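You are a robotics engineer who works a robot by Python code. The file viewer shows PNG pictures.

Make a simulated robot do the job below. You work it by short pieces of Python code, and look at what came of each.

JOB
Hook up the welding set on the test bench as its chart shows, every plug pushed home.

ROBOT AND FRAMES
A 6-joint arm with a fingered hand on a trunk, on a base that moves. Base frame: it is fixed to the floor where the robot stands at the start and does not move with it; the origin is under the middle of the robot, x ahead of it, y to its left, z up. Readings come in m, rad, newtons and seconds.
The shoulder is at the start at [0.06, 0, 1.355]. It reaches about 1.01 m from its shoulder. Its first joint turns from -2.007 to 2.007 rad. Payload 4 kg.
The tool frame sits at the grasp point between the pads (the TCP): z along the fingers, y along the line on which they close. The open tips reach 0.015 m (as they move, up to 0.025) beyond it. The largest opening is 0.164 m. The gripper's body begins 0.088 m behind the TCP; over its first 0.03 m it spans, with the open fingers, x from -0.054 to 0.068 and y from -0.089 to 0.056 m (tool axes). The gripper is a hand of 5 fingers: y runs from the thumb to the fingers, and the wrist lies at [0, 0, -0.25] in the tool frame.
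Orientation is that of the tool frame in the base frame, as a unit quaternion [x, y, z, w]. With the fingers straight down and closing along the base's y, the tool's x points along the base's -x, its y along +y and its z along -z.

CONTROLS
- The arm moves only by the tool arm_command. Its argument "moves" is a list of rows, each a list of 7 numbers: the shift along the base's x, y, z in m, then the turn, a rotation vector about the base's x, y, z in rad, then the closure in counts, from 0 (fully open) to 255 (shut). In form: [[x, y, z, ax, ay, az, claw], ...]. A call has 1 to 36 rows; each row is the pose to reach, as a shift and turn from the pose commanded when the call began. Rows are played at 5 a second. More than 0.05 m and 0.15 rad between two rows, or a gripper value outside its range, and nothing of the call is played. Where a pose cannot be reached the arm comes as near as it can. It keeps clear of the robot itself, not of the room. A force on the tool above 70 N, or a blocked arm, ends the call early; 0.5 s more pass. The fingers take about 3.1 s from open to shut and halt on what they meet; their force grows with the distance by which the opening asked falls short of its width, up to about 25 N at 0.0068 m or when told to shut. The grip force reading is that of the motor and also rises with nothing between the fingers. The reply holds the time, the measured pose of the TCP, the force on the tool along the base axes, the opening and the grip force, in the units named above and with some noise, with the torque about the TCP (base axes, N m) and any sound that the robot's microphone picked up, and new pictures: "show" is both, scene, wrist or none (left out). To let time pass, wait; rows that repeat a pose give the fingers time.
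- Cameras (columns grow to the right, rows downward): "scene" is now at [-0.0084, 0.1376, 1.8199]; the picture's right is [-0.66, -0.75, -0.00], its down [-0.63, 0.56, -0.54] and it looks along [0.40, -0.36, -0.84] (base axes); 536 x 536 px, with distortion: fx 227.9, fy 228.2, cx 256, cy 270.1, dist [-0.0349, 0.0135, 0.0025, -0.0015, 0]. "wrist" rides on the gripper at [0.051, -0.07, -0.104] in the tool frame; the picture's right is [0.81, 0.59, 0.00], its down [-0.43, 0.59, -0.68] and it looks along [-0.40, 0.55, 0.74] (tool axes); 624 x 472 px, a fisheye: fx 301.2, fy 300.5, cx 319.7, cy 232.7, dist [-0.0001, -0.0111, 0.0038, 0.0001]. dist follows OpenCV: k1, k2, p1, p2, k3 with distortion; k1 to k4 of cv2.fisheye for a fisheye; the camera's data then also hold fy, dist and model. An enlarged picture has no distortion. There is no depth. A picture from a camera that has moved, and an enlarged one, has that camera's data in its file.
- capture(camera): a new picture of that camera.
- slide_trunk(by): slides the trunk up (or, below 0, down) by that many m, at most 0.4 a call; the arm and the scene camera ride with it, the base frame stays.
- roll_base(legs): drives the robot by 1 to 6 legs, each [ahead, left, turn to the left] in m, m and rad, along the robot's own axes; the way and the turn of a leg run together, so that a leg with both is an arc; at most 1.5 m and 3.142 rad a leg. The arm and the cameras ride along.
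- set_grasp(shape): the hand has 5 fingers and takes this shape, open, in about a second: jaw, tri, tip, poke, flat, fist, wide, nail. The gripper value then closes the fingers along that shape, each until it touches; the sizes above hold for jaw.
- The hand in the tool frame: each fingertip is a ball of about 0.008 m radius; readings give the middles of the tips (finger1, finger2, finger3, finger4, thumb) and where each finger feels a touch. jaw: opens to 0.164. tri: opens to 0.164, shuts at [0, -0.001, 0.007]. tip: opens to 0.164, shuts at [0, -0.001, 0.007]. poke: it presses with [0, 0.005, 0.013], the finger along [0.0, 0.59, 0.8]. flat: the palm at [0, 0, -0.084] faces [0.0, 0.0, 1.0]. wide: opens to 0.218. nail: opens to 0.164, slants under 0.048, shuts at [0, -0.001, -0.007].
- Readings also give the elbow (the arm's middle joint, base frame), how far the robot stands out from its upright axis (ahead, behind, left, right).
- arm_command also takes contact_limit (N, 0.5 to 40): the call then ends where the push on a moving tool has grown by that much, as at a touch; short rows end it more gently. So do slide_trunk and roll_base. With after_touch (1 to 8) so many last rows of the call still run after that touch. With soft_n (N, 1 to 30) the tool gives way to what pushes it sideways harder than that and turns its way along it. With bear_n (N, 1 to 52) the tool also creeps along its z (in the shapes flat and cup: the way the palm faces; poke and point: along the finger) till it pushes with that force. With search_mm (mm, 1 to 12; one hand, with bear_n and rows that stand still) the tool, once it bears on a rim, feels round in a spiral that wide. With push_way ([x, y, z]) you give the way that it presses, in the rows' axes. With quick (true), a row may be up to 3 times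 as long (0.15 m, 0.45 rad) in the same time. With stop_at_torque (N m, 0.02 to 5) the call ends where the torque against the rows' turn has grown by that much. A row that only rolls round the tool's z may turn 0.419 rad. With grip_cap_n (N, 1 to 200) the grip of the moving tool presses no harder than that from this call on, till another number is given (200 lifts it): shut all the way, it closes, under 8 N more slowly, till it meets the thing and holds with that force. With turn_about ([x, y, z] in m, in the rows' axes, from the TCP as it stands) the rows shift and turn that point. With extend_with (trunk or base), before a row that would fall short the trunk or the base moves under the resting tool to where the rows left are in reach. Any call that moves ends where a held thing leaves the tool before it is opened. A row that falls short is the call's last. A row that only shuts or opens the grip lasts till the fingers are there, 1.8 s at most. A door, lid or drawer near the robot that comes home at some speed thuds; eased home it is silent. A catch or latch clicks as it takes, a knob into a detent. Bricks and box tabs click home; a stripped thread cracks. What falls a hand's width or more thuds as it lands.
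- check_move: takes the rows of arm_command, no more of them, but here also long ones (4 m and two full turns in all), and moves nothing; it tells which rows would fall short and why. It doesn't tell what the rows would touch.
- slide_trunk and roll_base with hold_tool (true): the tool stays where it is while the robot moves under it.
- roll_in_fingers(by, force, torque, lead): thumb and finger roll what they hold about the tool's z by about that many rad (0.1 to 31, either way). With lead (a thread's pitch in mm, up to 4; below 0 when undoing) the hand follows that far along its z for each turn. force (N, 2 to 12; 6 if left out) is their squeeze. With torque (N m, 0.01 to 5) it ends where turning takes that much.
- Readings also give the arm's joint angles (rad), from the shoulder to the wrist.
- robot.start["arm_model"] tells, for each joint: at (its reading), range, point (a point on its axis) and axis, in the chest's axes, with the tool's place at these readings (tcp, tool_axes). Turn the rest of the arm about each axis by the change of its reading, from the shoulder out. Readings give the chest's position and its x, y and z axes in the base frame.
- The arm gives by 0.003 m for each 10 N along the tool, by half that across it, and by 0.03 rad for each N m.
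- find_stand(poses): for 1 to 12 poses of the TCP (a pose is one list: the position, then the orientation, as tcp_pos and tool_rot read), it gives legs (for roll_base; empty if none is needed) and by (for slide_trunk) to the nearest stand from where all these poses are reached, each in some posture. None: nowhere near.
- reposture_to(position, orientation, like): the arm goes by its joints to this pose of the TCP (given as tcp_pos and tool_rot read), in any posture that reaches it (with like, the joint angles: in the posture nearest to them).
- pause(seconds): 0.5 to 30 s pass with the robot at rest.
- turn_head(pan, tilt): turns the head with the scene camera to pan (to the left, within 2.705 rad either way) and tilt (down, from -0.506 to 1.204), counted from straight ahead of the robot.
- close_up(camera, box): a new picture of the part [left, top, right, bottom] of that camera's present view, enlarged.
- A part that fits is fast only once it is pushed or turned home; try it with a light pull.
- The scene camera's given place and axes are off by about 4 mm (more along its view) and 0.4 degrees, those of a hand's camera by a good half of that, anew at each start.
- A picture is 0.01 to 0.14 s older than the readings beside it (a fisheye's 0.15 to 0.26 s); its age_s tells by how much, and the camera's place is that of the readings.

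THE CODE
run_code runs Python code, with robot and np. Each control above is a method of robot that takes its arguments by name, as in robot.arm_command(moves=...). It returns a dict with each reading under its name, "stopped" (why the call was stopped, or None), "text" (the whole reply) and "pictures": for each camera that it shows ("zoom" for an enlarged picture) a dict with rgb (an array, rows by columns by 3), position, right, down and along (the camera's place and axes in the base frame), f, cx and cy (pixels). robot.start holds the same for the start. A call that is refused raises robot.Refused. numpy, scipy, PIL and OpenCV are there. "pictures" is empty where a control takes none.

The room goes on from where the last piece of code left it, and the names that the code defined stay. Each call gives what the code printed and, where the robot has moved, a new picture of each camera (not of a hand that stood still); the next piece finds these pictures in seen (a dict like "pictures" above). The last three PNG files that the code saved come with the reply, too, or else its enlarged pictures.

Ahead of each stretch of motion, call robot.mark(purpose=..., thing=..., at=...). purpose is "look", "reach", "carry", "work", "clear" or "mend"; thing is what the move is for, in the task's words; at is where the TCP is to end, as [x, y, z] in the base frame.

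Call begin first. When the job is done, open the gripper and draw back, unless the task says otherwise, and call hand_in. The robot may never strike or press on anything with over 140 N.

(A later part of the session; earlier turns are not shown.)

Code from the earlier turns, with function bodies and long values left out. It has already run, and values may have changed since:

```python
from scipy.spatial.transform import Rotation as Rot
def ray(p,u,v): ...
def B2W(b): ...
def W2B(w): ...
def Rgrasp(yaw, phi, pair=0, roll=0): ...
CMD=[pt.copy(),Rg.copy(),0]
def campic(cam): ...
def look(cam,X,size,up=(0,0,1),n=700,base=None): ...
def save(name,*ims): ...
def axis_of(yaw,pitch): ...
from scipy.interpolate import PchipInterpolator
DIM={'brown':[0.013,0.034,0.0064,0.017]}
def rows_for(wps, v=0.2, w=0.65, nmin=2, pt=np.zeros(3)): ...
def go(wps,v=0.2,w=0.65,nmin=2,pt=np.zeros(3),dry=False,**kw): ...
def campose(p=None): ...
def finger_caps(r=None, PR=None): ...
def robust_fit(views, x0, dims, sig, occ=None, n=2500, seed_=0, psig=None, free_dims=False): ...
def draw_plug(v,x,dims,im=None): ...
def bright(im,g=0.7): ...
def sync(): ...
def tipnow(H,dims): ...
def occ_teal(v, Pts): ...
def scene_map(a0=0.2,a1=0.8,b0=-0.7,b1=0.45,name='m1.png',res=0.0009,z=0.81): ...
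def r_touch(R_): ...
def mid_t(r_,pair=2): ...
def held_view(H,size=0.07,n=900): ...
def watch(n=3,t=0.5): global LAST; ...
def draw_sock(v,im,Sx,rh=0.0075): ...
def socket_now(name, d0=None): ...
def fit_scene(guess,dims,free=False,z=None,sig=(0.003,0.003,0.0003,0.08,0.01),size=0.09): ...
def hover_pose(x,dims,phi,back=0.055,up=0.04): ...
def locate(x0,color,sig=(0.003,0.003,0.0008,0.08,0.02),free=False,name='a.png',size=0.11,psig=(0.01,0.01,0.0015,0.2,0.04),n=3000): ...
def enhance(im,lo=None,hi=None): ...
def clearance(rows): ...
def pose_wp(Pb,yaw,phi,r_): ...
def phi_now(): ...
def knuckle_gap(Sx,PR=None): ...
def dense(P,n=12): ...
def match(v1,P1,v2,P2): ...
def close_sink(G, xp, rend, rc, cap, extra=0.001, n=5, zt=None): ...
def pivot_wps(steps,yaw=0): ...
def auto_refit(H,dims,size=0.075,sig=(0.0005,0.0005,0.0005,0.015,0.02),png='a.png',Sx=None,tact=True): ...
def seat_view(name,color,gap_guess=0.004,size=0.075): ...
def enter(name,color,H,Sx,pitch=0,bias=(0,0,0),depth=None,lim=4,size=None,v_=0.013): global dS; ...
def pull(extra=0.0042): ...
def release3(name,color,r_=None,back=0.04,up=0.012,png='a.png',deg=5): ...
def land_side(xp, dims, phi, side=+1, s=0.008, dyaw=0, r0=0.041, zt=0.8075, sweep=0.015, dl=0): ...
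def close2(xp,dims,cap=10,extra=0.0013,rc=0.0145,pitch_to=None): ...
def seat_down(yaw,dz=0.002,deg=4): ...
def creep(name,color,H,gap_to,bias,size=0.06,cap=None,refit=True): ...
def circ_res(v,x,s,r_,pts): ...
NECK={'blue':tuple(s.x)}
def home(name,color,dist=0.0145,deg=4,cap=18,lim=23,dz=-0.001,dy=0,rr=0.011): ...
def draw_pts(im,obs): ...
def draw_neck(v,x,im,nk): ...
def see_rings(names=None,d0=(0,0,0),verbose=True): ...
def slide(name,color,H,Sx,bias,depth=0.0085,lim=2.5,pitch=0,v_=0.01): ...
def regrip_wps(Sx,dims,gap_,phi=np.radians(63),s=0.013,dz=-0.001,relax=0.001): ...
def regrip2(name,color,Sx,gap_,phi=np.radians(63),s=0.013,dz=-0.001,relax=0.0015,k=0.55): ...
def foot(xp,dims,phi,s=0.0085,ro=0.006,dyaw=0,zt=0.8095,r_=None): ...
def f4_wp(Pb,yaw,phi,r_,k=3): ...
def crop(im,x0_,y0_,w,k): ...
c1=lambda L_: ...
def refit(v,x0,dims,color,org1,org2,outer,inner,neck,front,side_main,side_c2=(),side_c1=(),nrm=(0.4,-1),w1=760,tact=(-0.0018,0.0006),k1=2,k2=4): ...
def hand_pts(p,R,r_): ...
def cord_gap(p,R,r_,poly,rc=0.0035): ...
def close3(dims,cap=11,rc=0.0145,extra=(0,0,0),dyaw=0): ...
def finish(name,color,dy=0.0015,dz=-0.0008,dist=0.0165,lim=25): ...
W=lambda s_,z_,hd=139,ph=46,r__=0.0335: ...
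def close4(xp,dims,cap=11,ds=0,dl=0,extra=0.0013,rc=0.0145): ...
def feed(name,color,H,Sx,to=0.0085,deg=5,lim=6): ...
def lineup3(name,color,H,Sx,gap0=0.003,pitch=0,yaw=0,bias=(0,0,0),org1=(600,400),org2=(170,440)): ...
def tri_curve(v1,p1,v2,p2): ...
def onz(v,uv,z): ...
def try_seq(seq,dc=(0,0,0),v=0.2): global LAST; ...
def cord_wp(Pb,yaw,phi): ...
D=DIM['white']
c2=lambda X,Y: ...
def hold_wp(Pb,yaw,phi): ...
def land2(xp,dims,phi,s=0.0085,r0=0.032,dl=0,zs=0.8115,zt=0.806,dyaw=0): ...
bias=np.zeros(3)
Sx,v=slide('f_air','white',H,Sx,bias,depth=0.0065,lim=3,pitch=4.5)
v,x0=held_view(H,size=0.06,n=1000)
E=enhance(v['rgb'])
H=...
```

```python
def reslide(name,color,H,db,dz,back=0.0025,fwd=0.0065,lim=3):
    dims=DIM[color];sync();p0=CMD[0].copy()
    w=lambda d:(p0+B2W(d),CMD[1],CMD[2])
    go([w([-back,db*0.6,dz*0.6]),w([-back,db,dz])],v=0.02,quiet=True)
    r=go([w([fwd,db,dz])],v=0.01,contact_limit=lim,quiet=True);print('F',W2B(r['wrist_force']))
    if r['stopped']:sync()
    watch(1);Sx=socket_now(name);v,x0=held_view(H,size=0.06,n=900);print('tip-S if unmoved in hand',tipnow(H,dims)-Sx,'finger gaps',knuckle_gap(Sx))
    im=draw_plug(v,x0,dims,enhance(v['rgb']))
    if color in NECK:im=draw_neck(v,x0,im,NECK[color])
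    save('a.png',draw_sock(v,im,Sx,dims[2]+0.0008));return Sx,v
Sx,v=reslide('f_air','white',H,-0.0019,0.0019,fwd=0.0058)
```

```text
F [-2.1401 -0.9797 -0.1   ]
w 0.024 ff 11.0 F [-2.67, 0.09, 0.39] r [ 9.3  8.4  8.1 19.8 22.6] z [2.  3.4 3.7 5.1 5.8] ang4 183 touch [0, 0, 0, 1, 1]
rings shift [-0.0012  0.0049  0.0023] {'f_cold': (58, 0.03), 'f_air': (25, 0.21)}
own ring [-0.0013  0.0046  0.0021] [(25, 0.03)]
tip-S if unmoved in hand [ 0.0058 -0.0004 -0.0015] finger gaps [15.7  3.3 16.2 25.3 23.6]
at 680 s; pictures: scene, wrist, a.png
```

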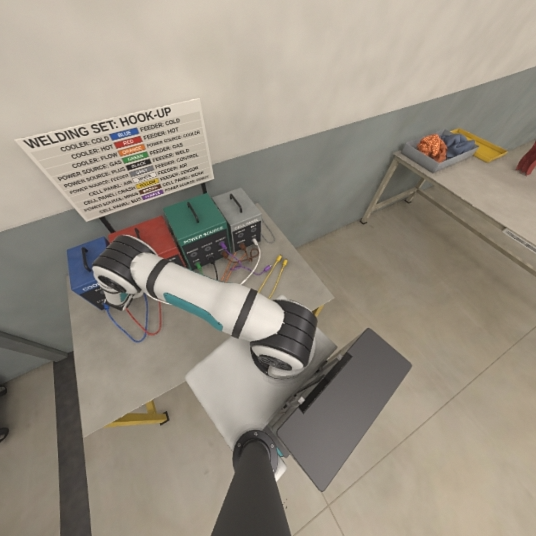

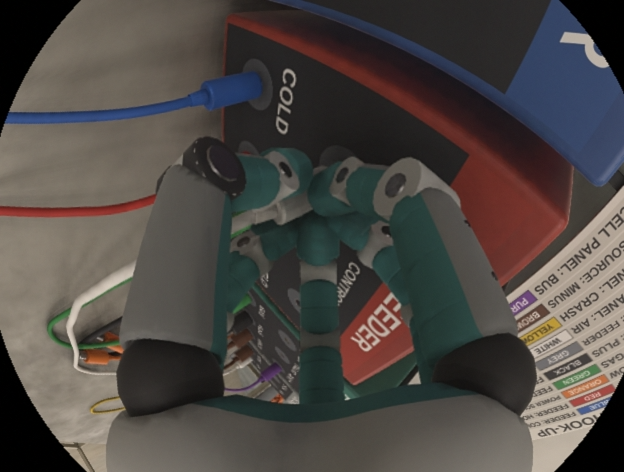

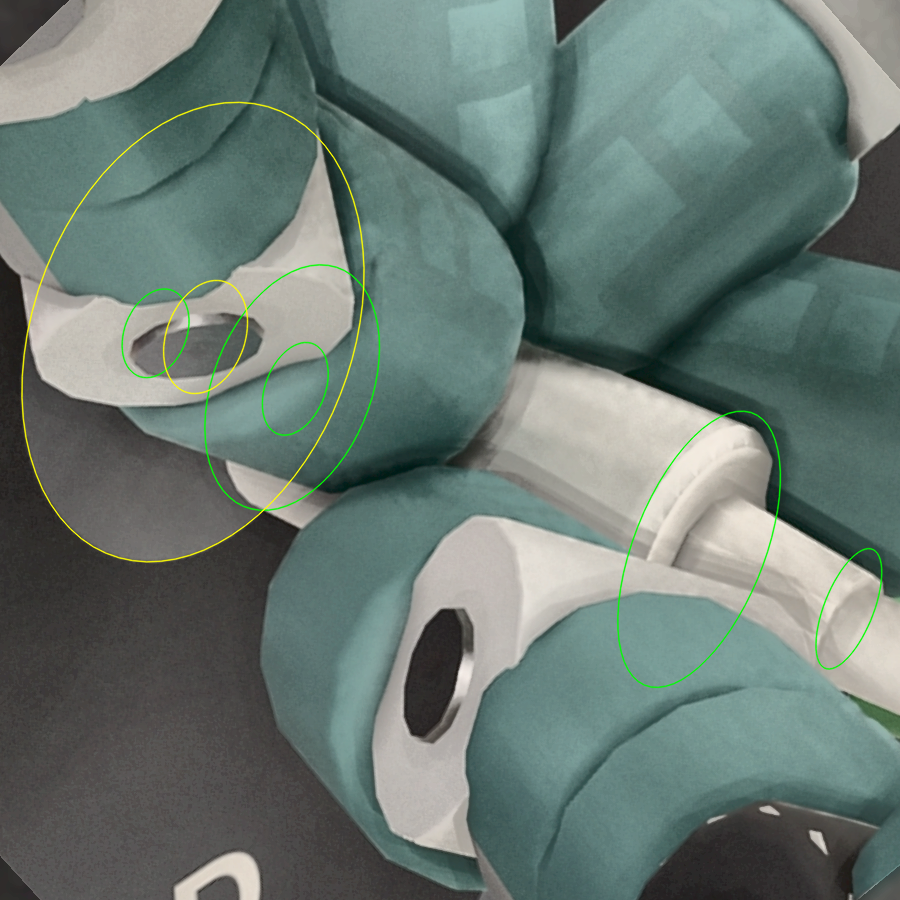

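```python
v,x0=held_view(H,size=0.06,n=1000);E=enhance(v['rgb']);save('b.png',crop(E,620,400,380,2),crop(E,200,470,190,4));save('c.png',E)
```

```text
at 680 s; pictures: b.png, c.png
```

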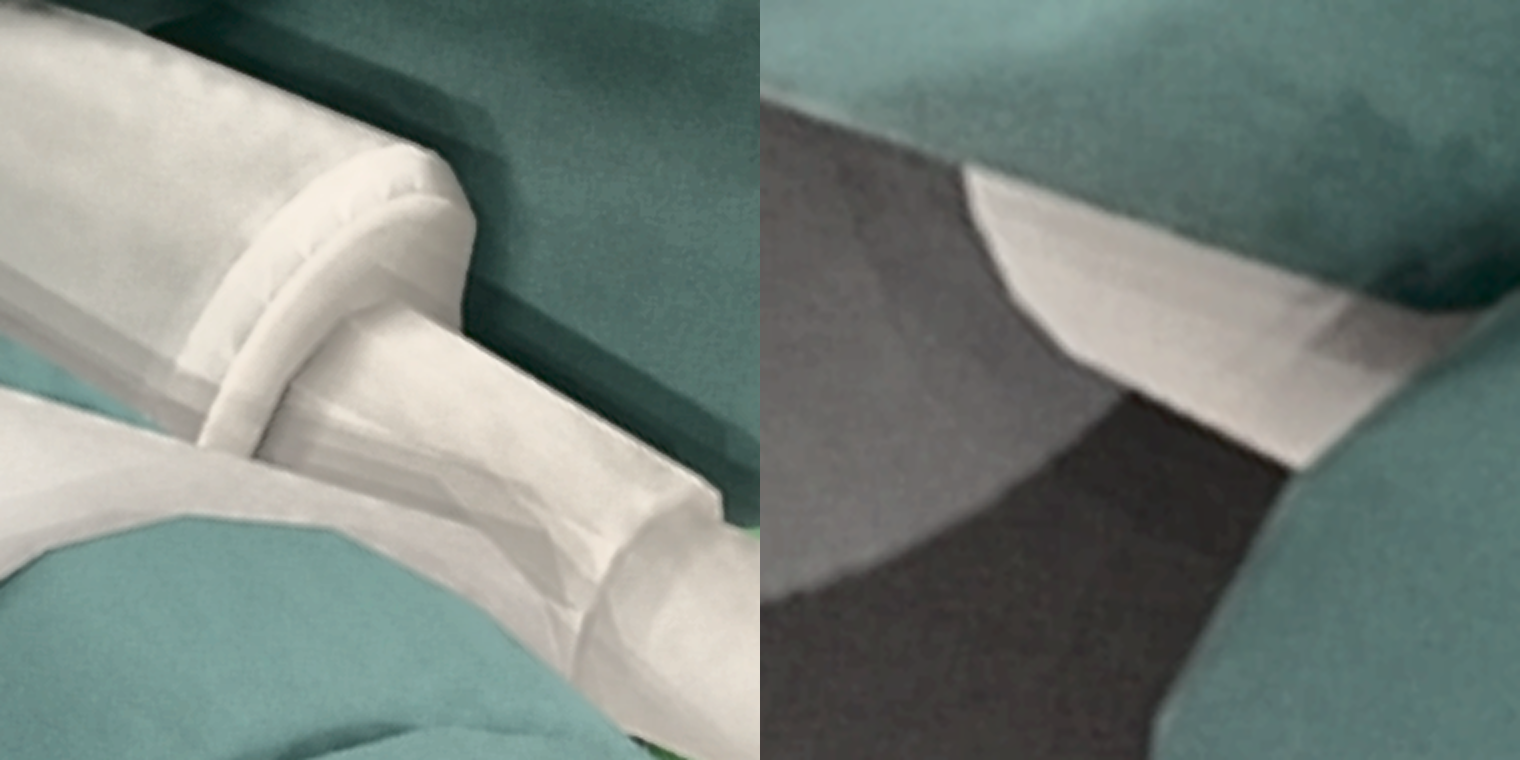

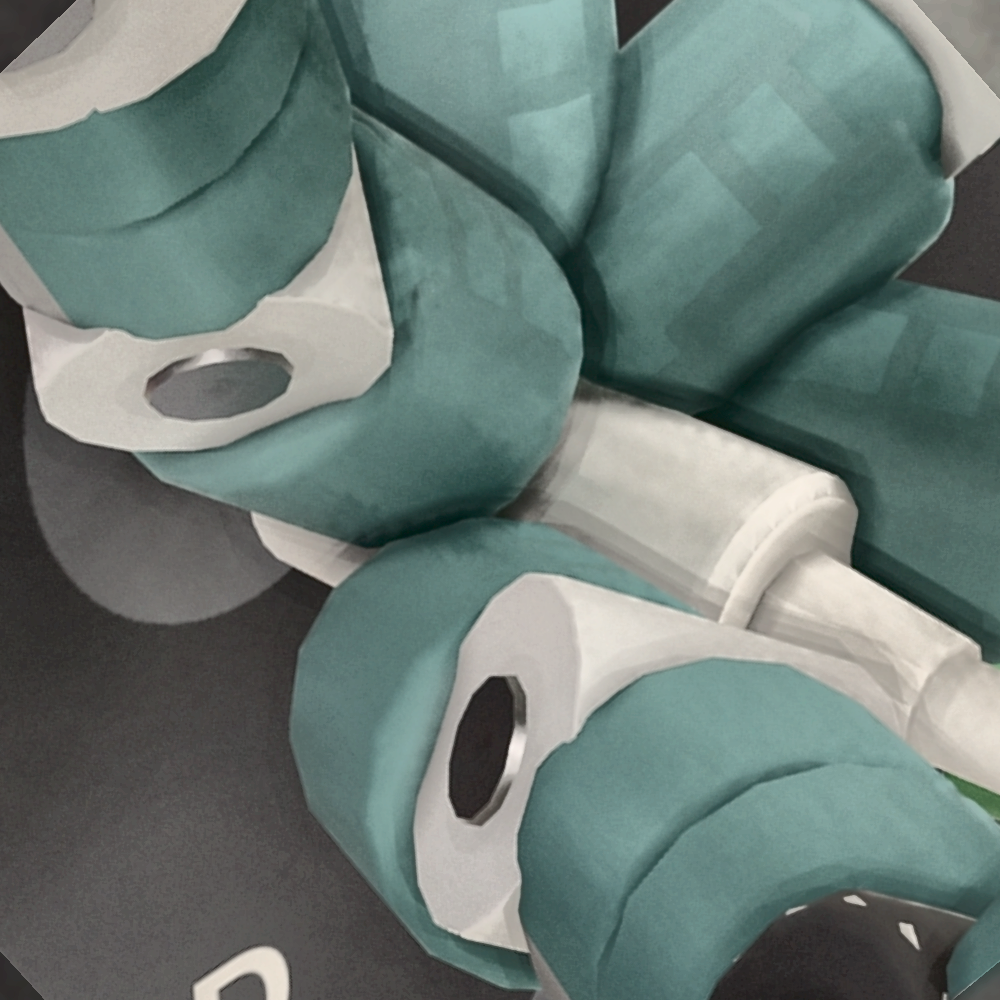

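```python
x,H=refit(v,x0,D,'white',(620,400),(200,470),outer=[(178,358),(215,295),(262,232),(315,180),(365,150)],inner=[(198,440),(225,375),(265,305),(310,250),(360,212),(415,194),(450,200)],neck=[(572,660),(585,610),(610,560),(645,515),(690,483)],front=[(965,175),(985,240),(1012,297),(1072,355)],side_main=[(710,420),(750,437),(790,455),(825,470)],side_c2=[(1150,400),(1220,435),(1285,465)],tact=(-0.0018,0.001));print(phi_now(),knuckle_gap(Sx))
```

```text
rms 0.78 sd [0.0005 0.0007 0.0004 0.0114 0.0065]
plug [0.6731 0.1184 0.9335] [0.0102 3.4943] tips s [16.2 23.2 15.8  6.1  7.5] radial [14.3 18.8 16.7 16.4 12.3] phi_eff 41
tips (s,l,u) [[16.2, 7.2, 12.3], [23.2, -2.2, 18.7], [15.8, -10.1, 13.3], [6.1, -16.0, 3.9], [7.5, 12.1, -1.8]]
touch (s,l,u) [None, None, None, [6.9, -11.1, 4.4], [9.0, 6.6, -0.6]]
tip-S [ 0.0053 -0.0007 -0.0006]
44.825495450278716 [15.7  3.3 16.2 25.3 23.6]
at 680 s; pictures: a.png
```

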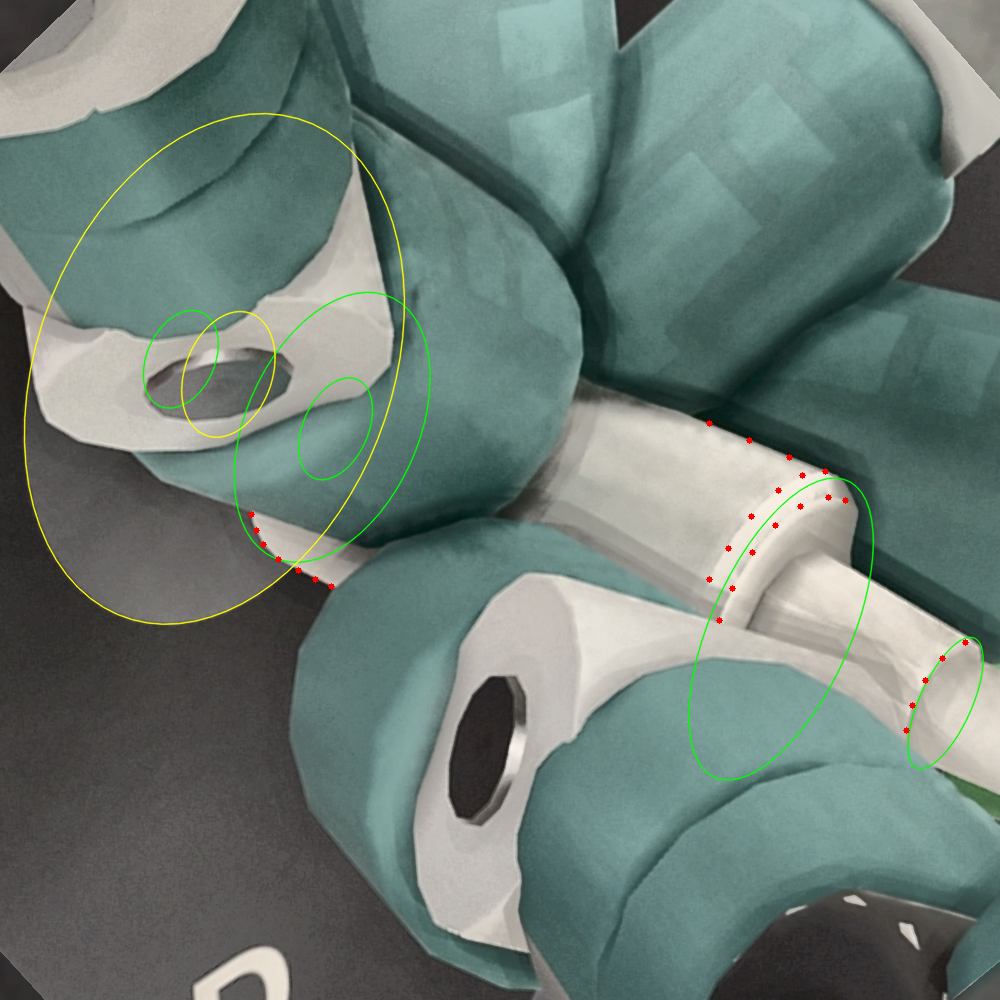

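```python
def feed2(name,color,H,Sx,d,dy=0,dz=0,deg=5,lim=6):
    dims=DIM[color]
    wps,pt=pivot_wps([((d*0.4,dy*0.7,dz*0.7),deg*0.5,None),((d,dy,dz),deg,None)])
    r=go(wps,v=0.012,w=0.12,pt=pt,contact_limit=lim,quiet=True)
    if r['stopped']:sync()
    watch(1);Sx=socket_now(name);v,x0=held_view(H,size=0.06,n=900);print('gaps',knuckle_gap(Sx),'phi',phi_now(),'rear-S',x0[:3]-Sx)
    x1=np.r_[x0[:3],np.arctan2(Sx[1]-x0[1],0.04),np.arctan2(Sx[2]-x0[2],0.04)];im=draw_plug(v,x1,dims,enhance(v['rgb']))
    if color in NECK:im=draw_neck(v,x1,im,NECK[color])
    save('b.png',draw_sock(v,im,Sx,dims[2]+0.0008));return Sx,-(x0[0]-Sx[0])-dims[1]
Sx,g_=feed2('f_air','white',H,Sx,0.0058,dy=0.0003,dz=0.0018,deg=6);print(g_)
```

```text
w 0.0239 ff 11.4 F [-5.76, -0.56, -0.31] r [ 7.3  8.4  8.  19.3 20.8] z [2.1 3.4 3.1 4.  5.2] ang4 181 touch [0, 0, 0, 1, 1]
rings shift [-0.001   0.0045  0.0025] {'f_cold': (58, 0.03), 'f_air': (23, 0.22)}
own ring [-0.001   0.0042  0.0022] [(22, 0.02)]
gaps [11.2  3.3 12.8 20.7 17.4] phi 50.44467394075299 rear-S [-0.0373  0.0004 -0.0028]
0.0033466318685715646
at 682 s; pictures: scene, wrist, b.png
```

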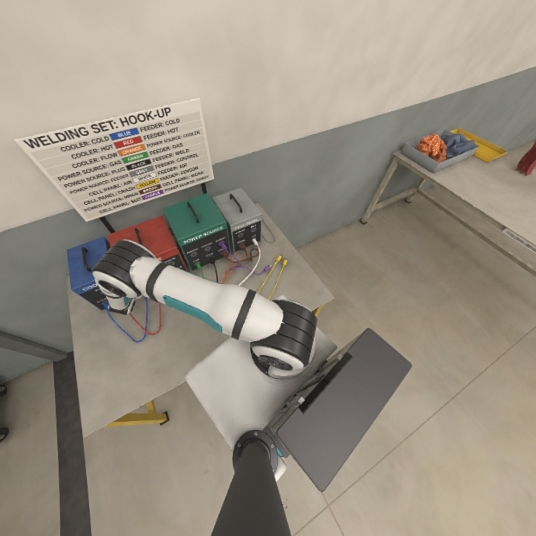

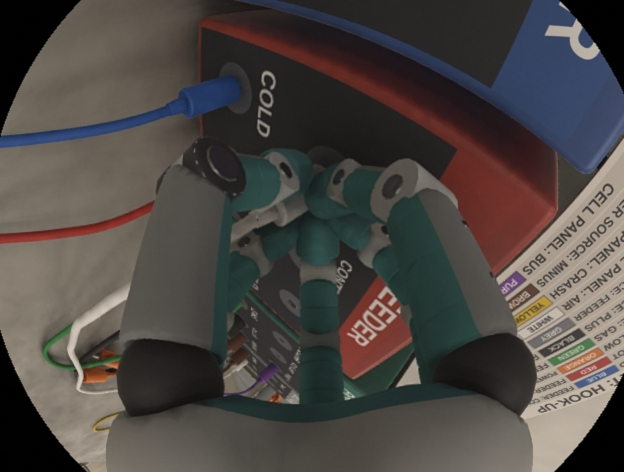

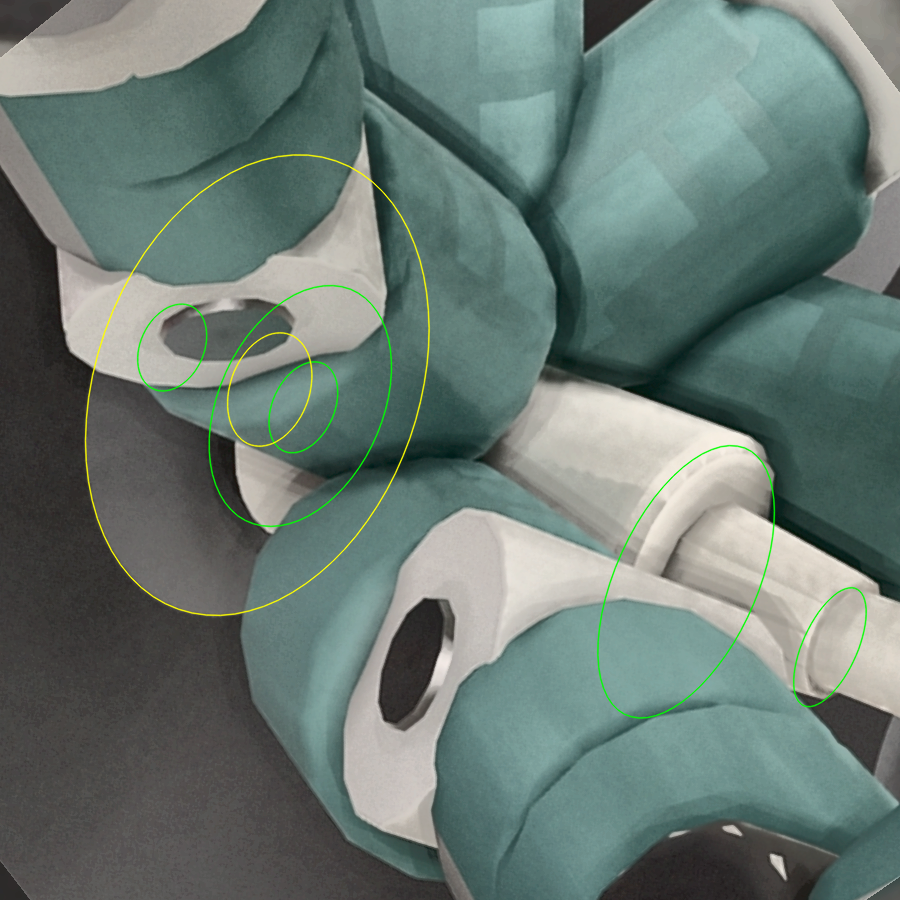

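```python
regrip2('f_air','white',Sx,0.0048,relax=0.003,dz=-0.001)
```

```text
w 0.0169 ff 25.0 F [2.47, 0.16, 3.15] r [ 8.  12.6 15.6 19.4 13.4] z [6.1 6.1 3.2 5.4 4.9] ang4 197 touch [1, 1, 1, 1, 1]
tips (s,l,u) [[17.7, 7.4, 3.5], [22.3, -1.0, 12.2], [16.6, -14.7, 7.5], [8.7, -11.9, -12.3], [10.2, 7.2, -8.3]]
touch (s,l,u) [[17.3, 4.2, 1.9], [24.9, -1.7, 6.8], [16.9, -12.3, 4.6], [10.3, -9.5, -9.6], [10.9, 2.4, -4.1]]
at 687 s; pictures: scene, wrist, a.png
```

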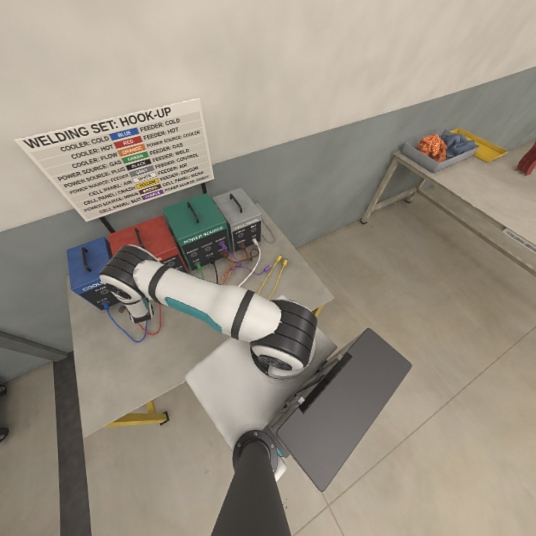

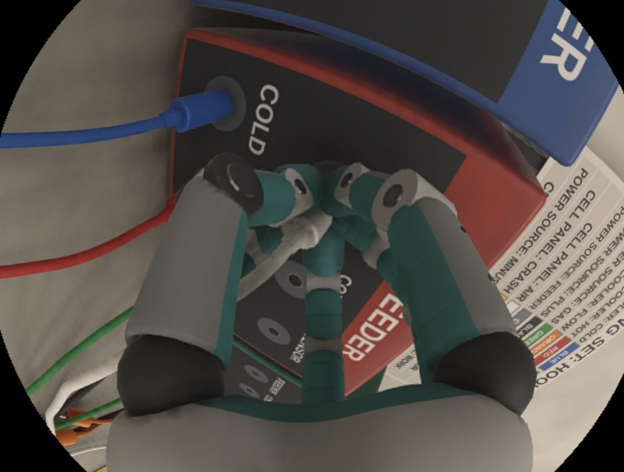

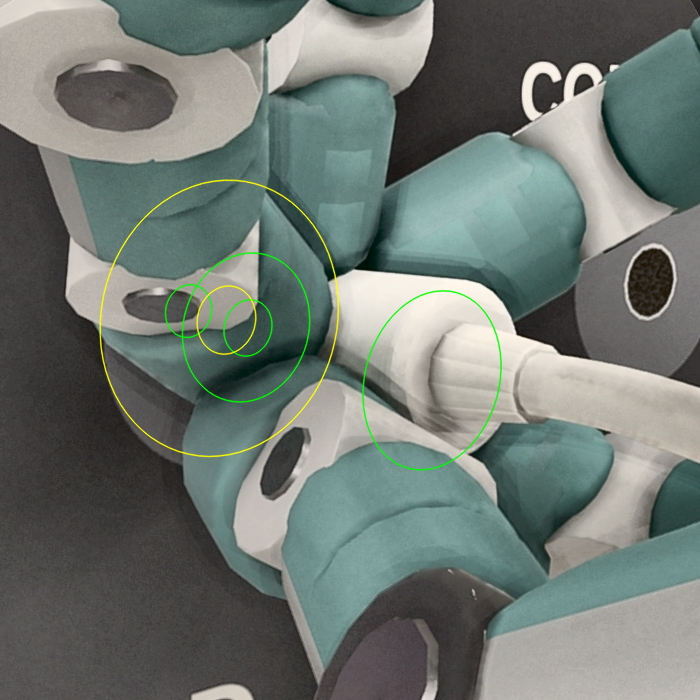

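```python
res=finish('f_air','white',dy=0.0025,dz=0.0,dist=0.016); print(res)
```

```text
>> heard: snap
push F [-16.7509  -1.1032   8.8   ] advanced [0.0069 0.0009 0.0002] snap
pull F [ 3.0862 -1.4749  4.8   ]
w 0.0501 ff 0.0 F [0.2, 0.09, -0.43] r [32.7 33.7 32.5 32.9 33.2] z [5.7 5.5 5.6 7.2 7.2] ang4 197 touch []
rings shift [-0.0019  0.0035  0.0016] {'f_cold': (57, 0.12), 'f_air': (43, 0.07), 'f_control': (45, 0.08)}
n 41 med err mm 0.01
f_air white front of body minus socket [-0.0002 -0.0003 -0.0003] angles [-0.2941  0.4819]
(array([ 0.6809,  0.1178,  0.936 , -0.0051,  0.0084]), array([-0.0002, -0.0003, -0.0003]), array([[[39, 60, 56],
        [39, 60, 56],
        [39, 60, 56],
        ...,
        [48, 46, 45],
        [48, 46, 45],
        [48, 46, 45]],

       [[39, 60, 56],
        [39, 60, 56],
        [39, 60, 55],
        ...,
        [48, 46, 45],
        [48, 46, 45],
        [48, 46, 45]],

       [[39, 60, 56],
        [39, 60, 55],
        [39, 60, 55],
        ...,
        [48, 46, 45],
        [48, 46, 45],
        [48, 46, 45]],

       ...,

       [[49, 46, 46],
        [47, 44, 44],
        [47, 44, 44],
        ...,
        [47, 45, 44],
        [47, 45, 44],
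        [47, 45, 44]],

       [[53, 50, 50],
        [47, 45, 44],
        [46, 44, 44],
        ...,
        [46, 44, 44],
        [46, 44, 44],
        [47, 45, 45]],

       [[52, 49, 49],
        [50, 48, 47],
        [46, 45, 44],
        ...,
        [46, 44, 44],
        [46, 44, 44],
        [46, 44, 44]]], shape=(700, 700, 3), dtype=uint8))
at 692 s; pictures: scene, wrist, a.png
```

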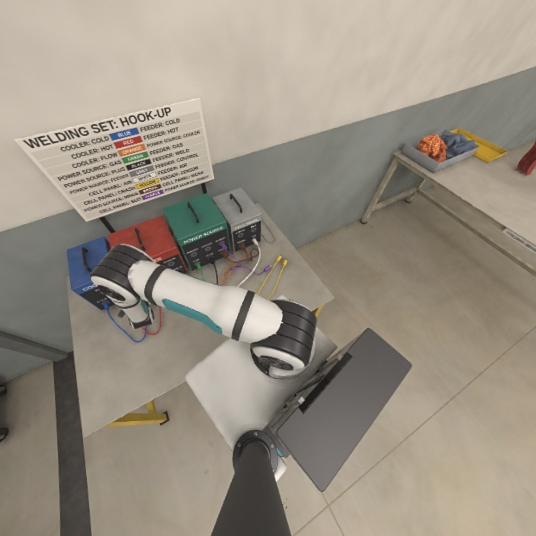

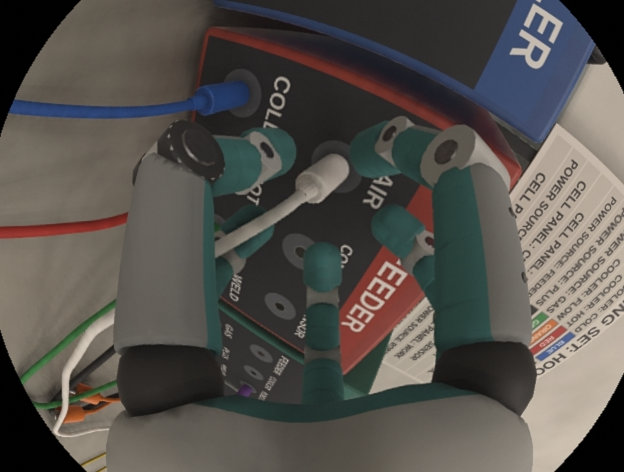

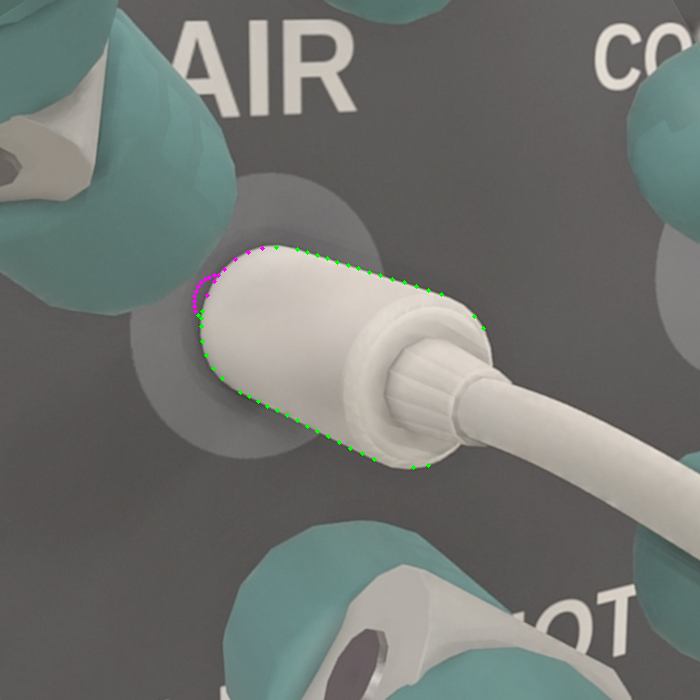

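```python
L=scene_map(0.25,0.8,-0.68,0.15,name='m1.png',res=0.0008)
v=look('wrist',B2W([0.53,-0.15,0.81]),0.25,n=900);save('a.png',bright(v['rgb'],0.8))
```

```text
at 692 s; pictures: m1.png, a.png
```

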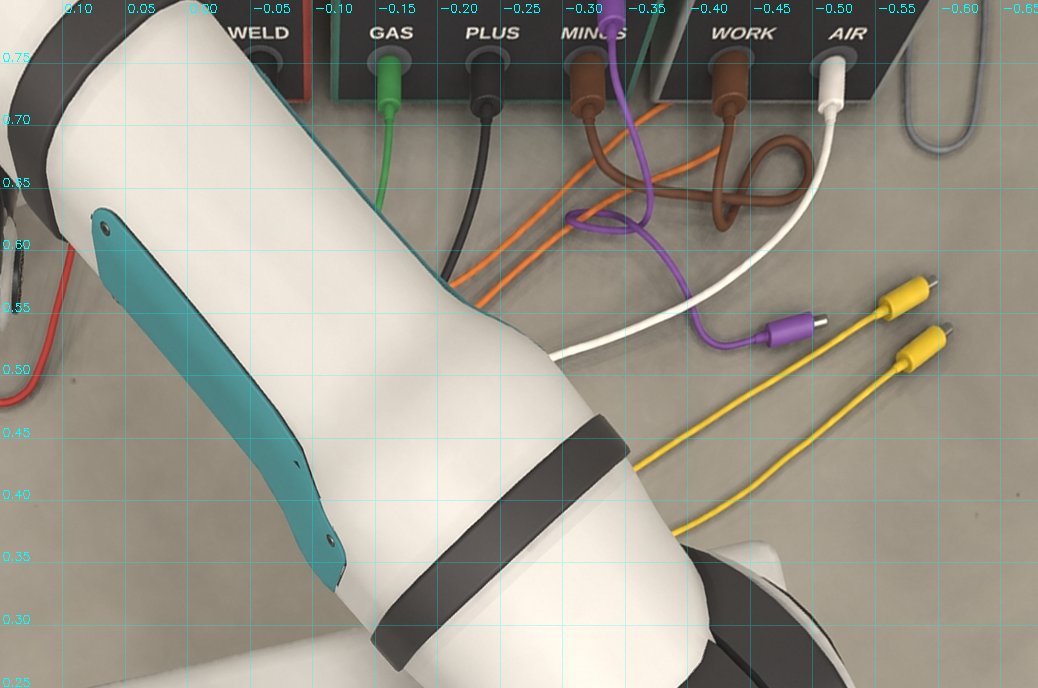

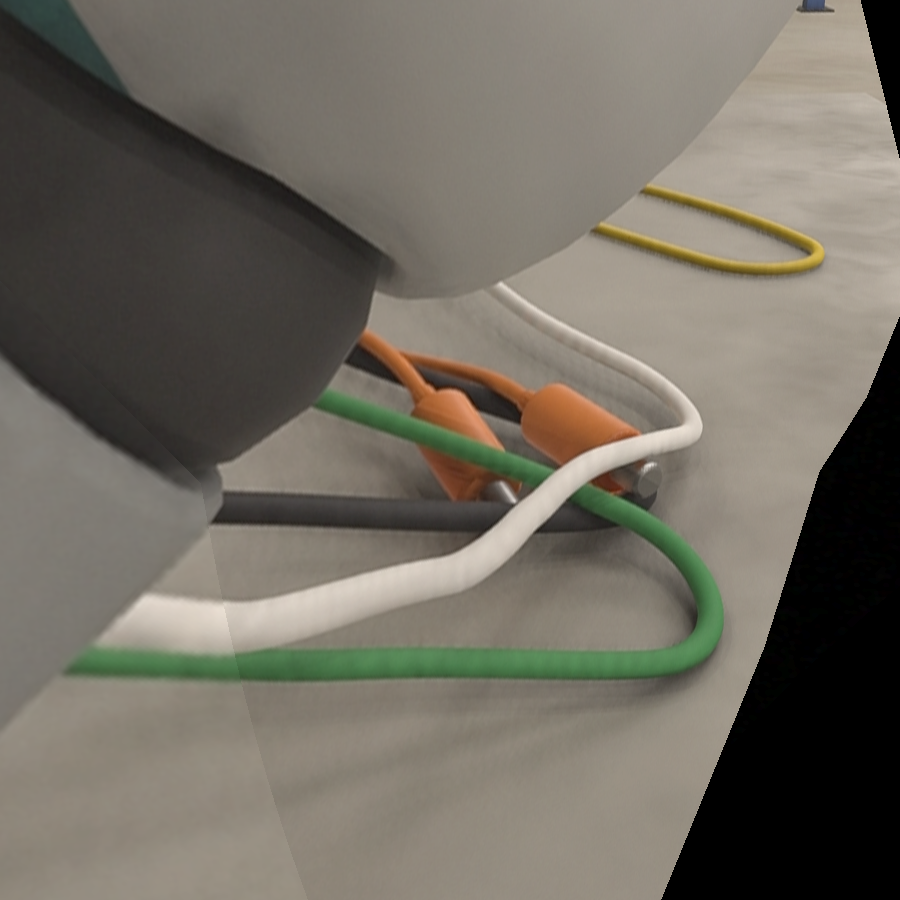

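```python
D=DIM['purple'];xs,dm,im=fit_scene((0.536,-0.482,-77),D);print(xs[:3],np.degrees(xs[3:]));xs[:3]+=[-0.002,0.002,0];save('b.png',im)
robot.mark(purpose='reach',thing='free purple plug',at=[float(t) for t in B2W(xs[:3])])
sync();phi=np.radians(47)
wps=[pose_wp([0.585,0.10,0.975],-3,58,0.034),pose_wp([0.54,-0.08,0.965],-30,50,0.034),pose_wp([0.52,-0.32,0.90],-68,47,0.034),hover_pose(xs,D,phi,back=0.04,up=0.045)]
print(try_seq(wps));rows=go(wps,dry=True);print(clearance(rows).min(0));print(robot.check_move(moves=[list(map(float,r_)) for r_ in rows])['text'][:300])
white_poly=[[0.668,0.118,0.935],[0.635,0.105,0.915],[0.60,0.07,0.875],[0.56,0.0,0.83],[0.52,-0.09,0.82],[0.49,-0.15,0.81],[0.51,-0.29,0.805],[0.555,-0.40,0.815],[0.62,-0.47,0.84],[0.668,-0.498,0.865]]
print([cord_gap(CMD[0]+r_[:3],Rot.from_rotvec(r_[3:6]).as_matrix()@CMD[1],0.034,white_poly) for r_ in rows])
```

```text
n 67 med err mm 0.02
[ 0.5324 -0.4649  0.8093] [-74.832    0.5839]
(np.float64(8.99546552474594e-06), array([1.34, 1.28, 0.46, 1.5 , 0.5 , 2.39]), np.float64(0.8), array([ 0.33,  1.26,  1.82,  1.24, -0.8 ,  0.56]))
rows 19 maxerr 8.99546552491669e-06 margins [1.3372 1.2815 0.4609 1.4994 0.5049 2.3907] min|q6| 0.7985638590710732 end [ 0.3312  1.2623  1.8243  1.2385 -0.7986  0.5605]
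[0.0428 0.0312]
every row is in reach
fingertips at the last pose, as now bent (base frame): [[0.452, -0.554, 0.885], [0.422, -0.571, 0.902], [0.391, -0.556, 0.885], [0.401, -0.532, 0.857], [0.44, -0.53, 0.857]]
[(np.float64(4.1), 'f4.2'), (np.float64(34.2), 'f4.2'), (np.float64(62.7), 'f5.2'), (np.float64(72.9), 'f5.2'), (np.float64(82.4), 'f5.2'), (np.float64(97.1), 'f5.2'), (np.float64(111.4), 'f5.1'), (np.float64(125.2), 'f5.1'), (np.float64(124.9), 'f5.1'), (np.float64(123.4), 'f5.1'), (np.float64(122.5), 'f5.1'), (np.float64(113.4), 'f4.1'), (np.float64(103.7), 'f4.2'), (np.float64(92.6), 'f4.2'), (np.float64(79.4), 'f5.2'), (np.float64(62.3), 'f5.2'), (np.float64(45.8), 'f5.2'), (np.float64(33.2), 'f5.1'), (np.float64(28.1), 'f5.1')]
at 692 s; pictures: scene, wrist, b.png
```

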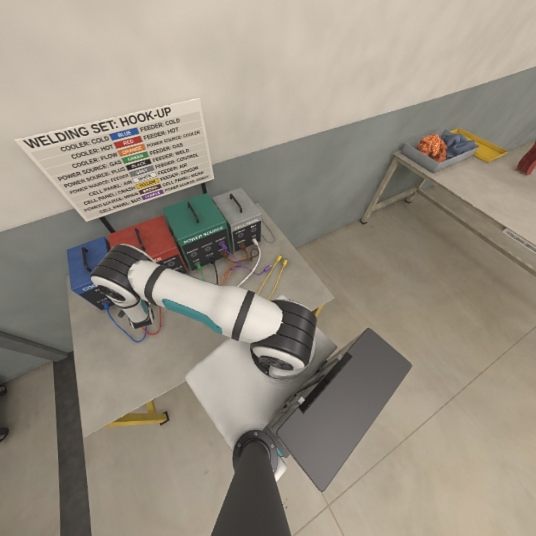

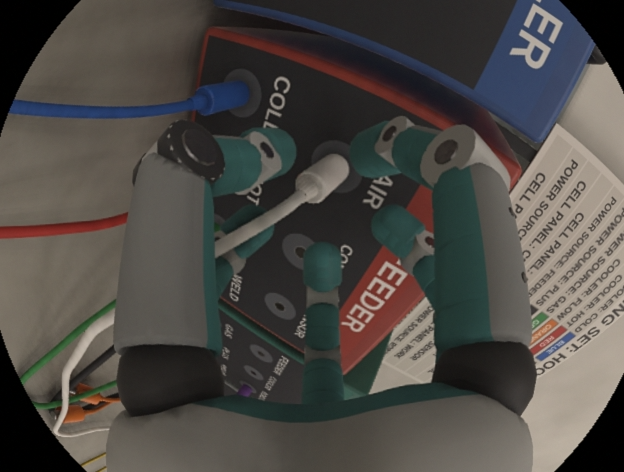

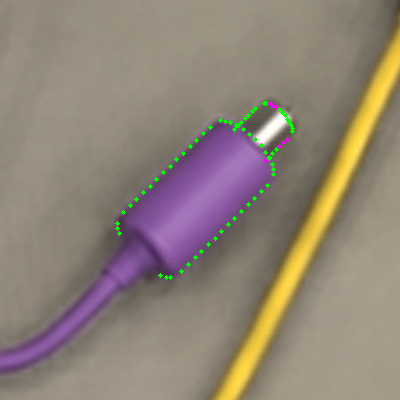

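```python
sync();P_,R_=campose();print(W2B(P_+R_@mid_t(0.033)))
wps[0]=pose_wp([0.595,0.112,0.98],-2,58,0.034)
purple_poly=[[0.714,-0.309,0.935],[0.668,-0.309,0.935],[0.635,-0.32,0.915],[0.61,-0.345,0.86],[0.61,-0.35,0.825]]
rows=rows_for(wps);print(min(cord_gap(CMD[0]+r_[:3],Rot.from_rotvec(r_[3:6]).as_matrix()@CMD[1],0.034,purple_poly) for r_ in rows))
r=go(wps,v=0.22,w=0.65,quiet=True,grip_cap_n=200);watch(1)
xp,v=locate(xs,'purple')
L=scene_map(0.3,0.75,-0.45,0.15,name='m1.png',res=0.0006)
```

```text
[0.6549 0.1189 0.9241]
(np.float64(27.2), 'cam')
w 0.0538 ff 0.0 F [-0.02, -0.14, -0.2] r [35.3 34.2 35.3 35.4 34.7] z [5.4 6.9 7.2 6.8 7.4] ang4 198 touch []
n 49 med err mm 0.07
purple [ 0.5329 -0.4586  0.8118] [-77.5941   7.9599] [0.0093 0.034  0.005  0.0115]
at 698 s; pictures: scene, wrist, a.png, m1.png
```

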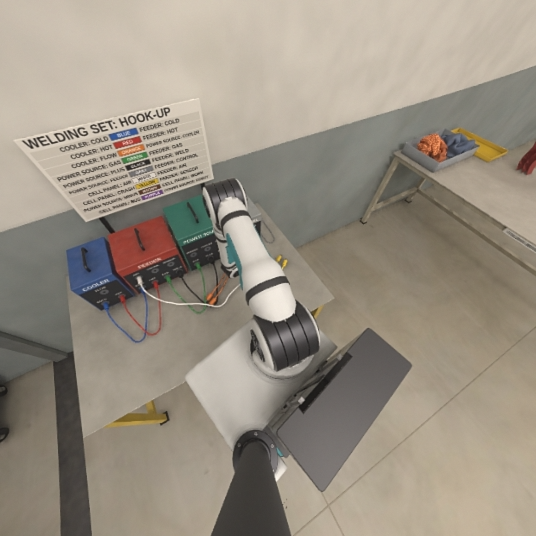

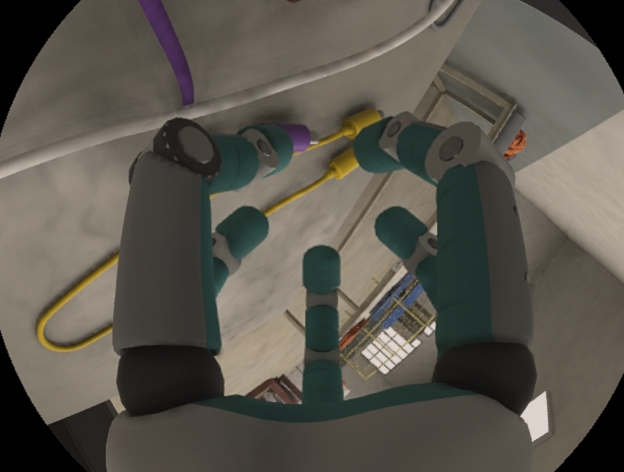

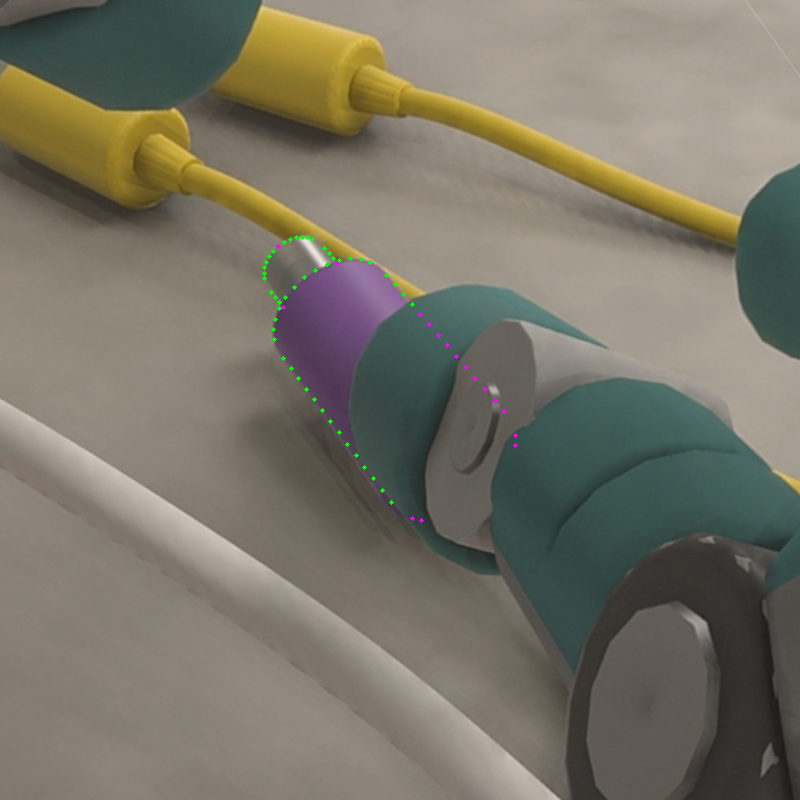

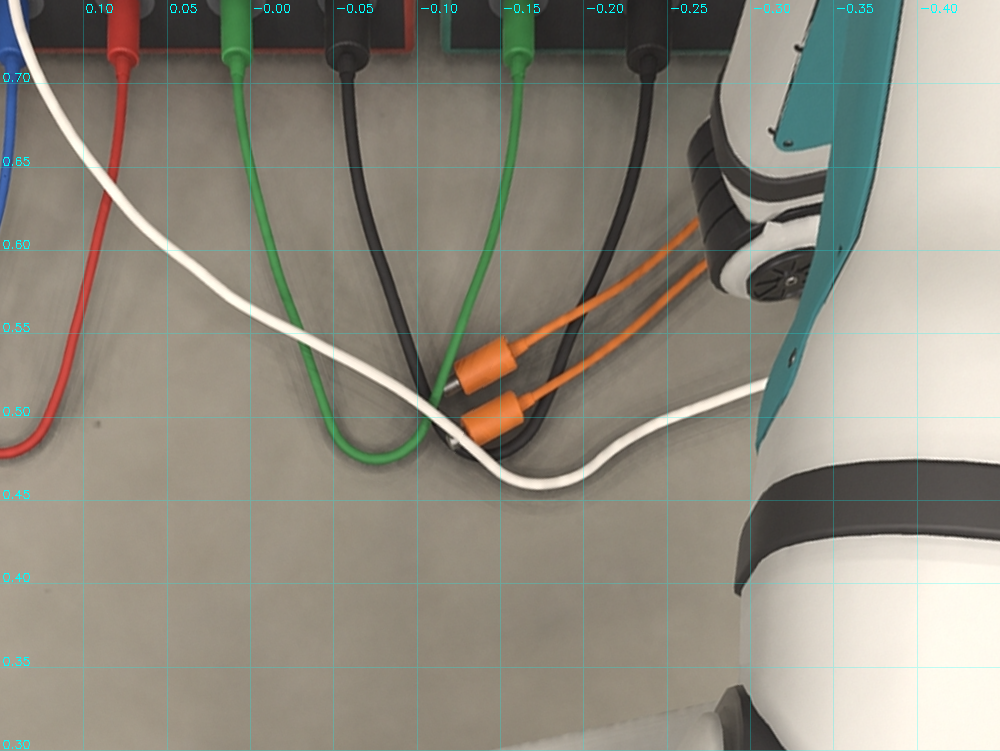

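```python
v=look('wrist',B2W(xp[:3])+0.02*axis_of(*xp[3:]),0.07,n=900);v['tool']=campose();v['caps']=finger_caps()
for ps in [(0.002,0.002,0.002,0.05,0.2),(0.01,0.01,0.004,0.2,0.3)]:
    x,dm,ims=robust_fit([v],np.r_[xs[:3],xs[3],0.05],D,(0.002,0.003,0.002,0.06,0.08),occ=occ_teal,psig=ps,n=4000);print(x[:3],np.degrees(x[3:]))
save('a.png',bright(ims[0],0.8))
vw=look('wrist',B2W([0.56,-0.42,0.81]),0.2,n=900);save('b.png',bright(vw['rgb'],0.8))
```

```text
n 50 med err mm 0.08
[ 0.5325 -0.4595  0.8108] [-77.2188   9.2746]
n 52 med err mm 0.03
[ 0.5335 -0.4569  0.8125] [-77.9478   9.023 ]
at 698 s; pictures: a.png, b.png
```

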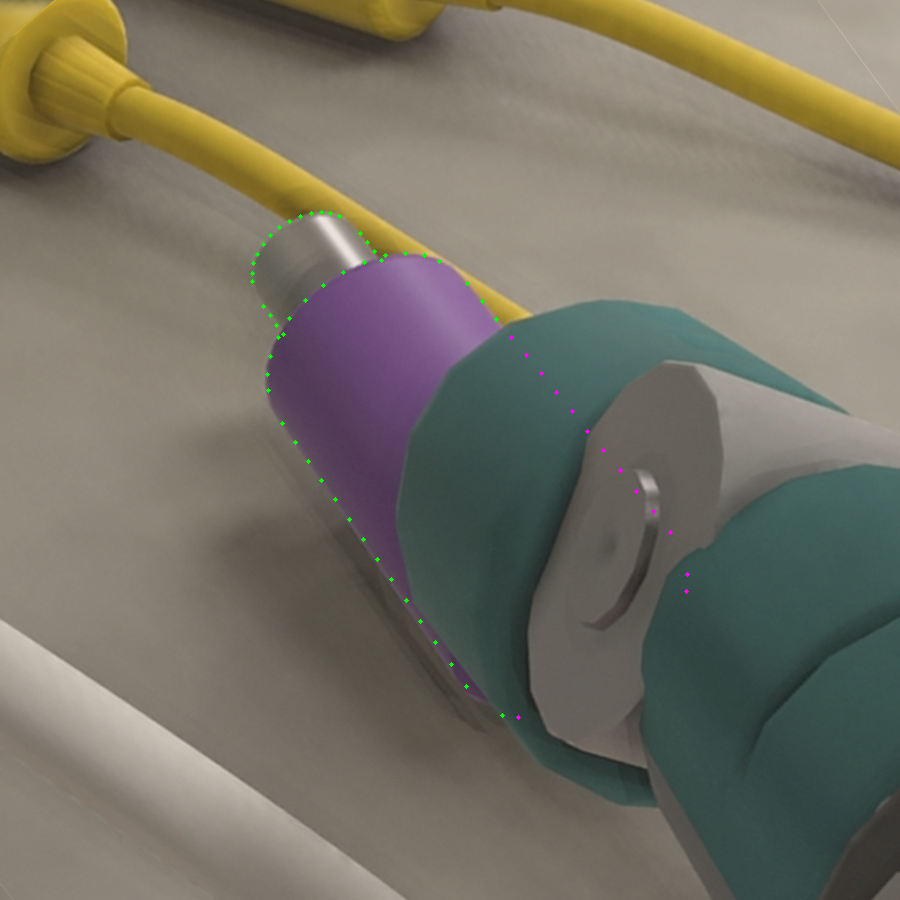

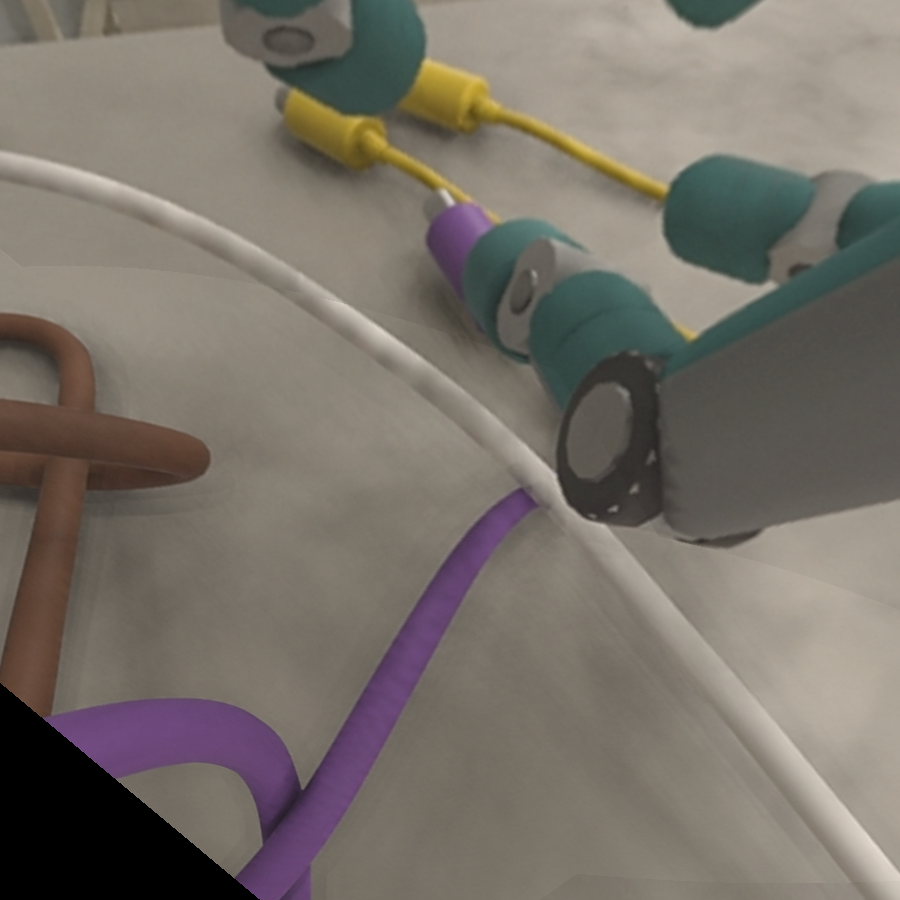

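```python
cs=W2B(np.array(campic('scene')['position']));print(cs)
wm=np.array([[0.515,-0.292],[0.53,-0.345],[0.545,-0.38],[0.558,-0.403],[0.58,-0.44],[0.605,-0.467],[0.64,-0.497],[0.68,-0.512]])
t=np.linspace(0,len(wm)-1,400);Wm=PchipInterpolator(np.arange(len(wm)),wm)(t);out=[]
for q in [(870,860),(750,720),(640,590),(545,490),(430,380),(320,300),(200,225),(80,178)]:
    o,d=ray(vw,*q);o=W2B(o);d=W2B(d);best=None
    for m in Wm:
        d2=np.r_[m,0.81]-cs;s=np.linalg.lstsq(np.c_[d,-d2],cs-o,rcond=None)[0];e=np.linalg.norm(o+s[0]*d-cs-s[1]*d2)
        if best is None or e<best[0]:best=(e,o+s[0]*d)
    out.append(best[1]);print(best[1],round(best[0],4))
white_poly=np.array(out)
xp=np.r_[0.5324,-0.4602,0.8102,np.radians(-77),np.radians(9)]
for ph in (47,43,40):
  for dy in (0,8,15):
    rt=r_touch(D[0]);y=xp[3]+np.radians(dy);R=Rgrasp(y,np.radians(ph),2);f=W2B(axis_of(xp[3],0));M=xp[:3]+0.004*f;M[2]=0.8095
    print(ph,dy,cord_gap(B2W(M)-R@mid_t(0.033),R,0.033,white_poly))
```

```text
[-0.0231 -0.1013  1.8477]
[ 0.5214 -0.3274  0.8163] 0.0
[ 0.5285 -0.3494  0.8168] 0.0002
[ 0.5376 -0.3736  0.8204] 0.0001
[ 0.548  -0.3955  0.8244] 0.0001
[ 0.563  -0.4247  0.8285] 0.0001
[ 0.5814 -0.4494  0.8332] 0.0002
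[ 0.6039 -0.4729  0.8403] 0.0002
[ 0.628  -0.4887  0.8461] 0.0001
47 0 (np.float64(-9.2), 'f5.0')
47 8 (np.float64(-10.9), 'f5.0')
47 15 (np.float64(-6.5), 'f5.0')
43 0 (np.float64(-8.4), 'f5.0')
43 8 (np.float64(-12.4), 'f5.0')
43 15 (np.float64(-8.0), 'f5.0')
40 0 (np.float64(-10.2), 'f5.1')
40 8 (np.float64(-13.5), 'f5.0')
40 15 (np.float64(-8.1), 'f5.0')
at 698 s; pictures: none, as the robot has not moved
```

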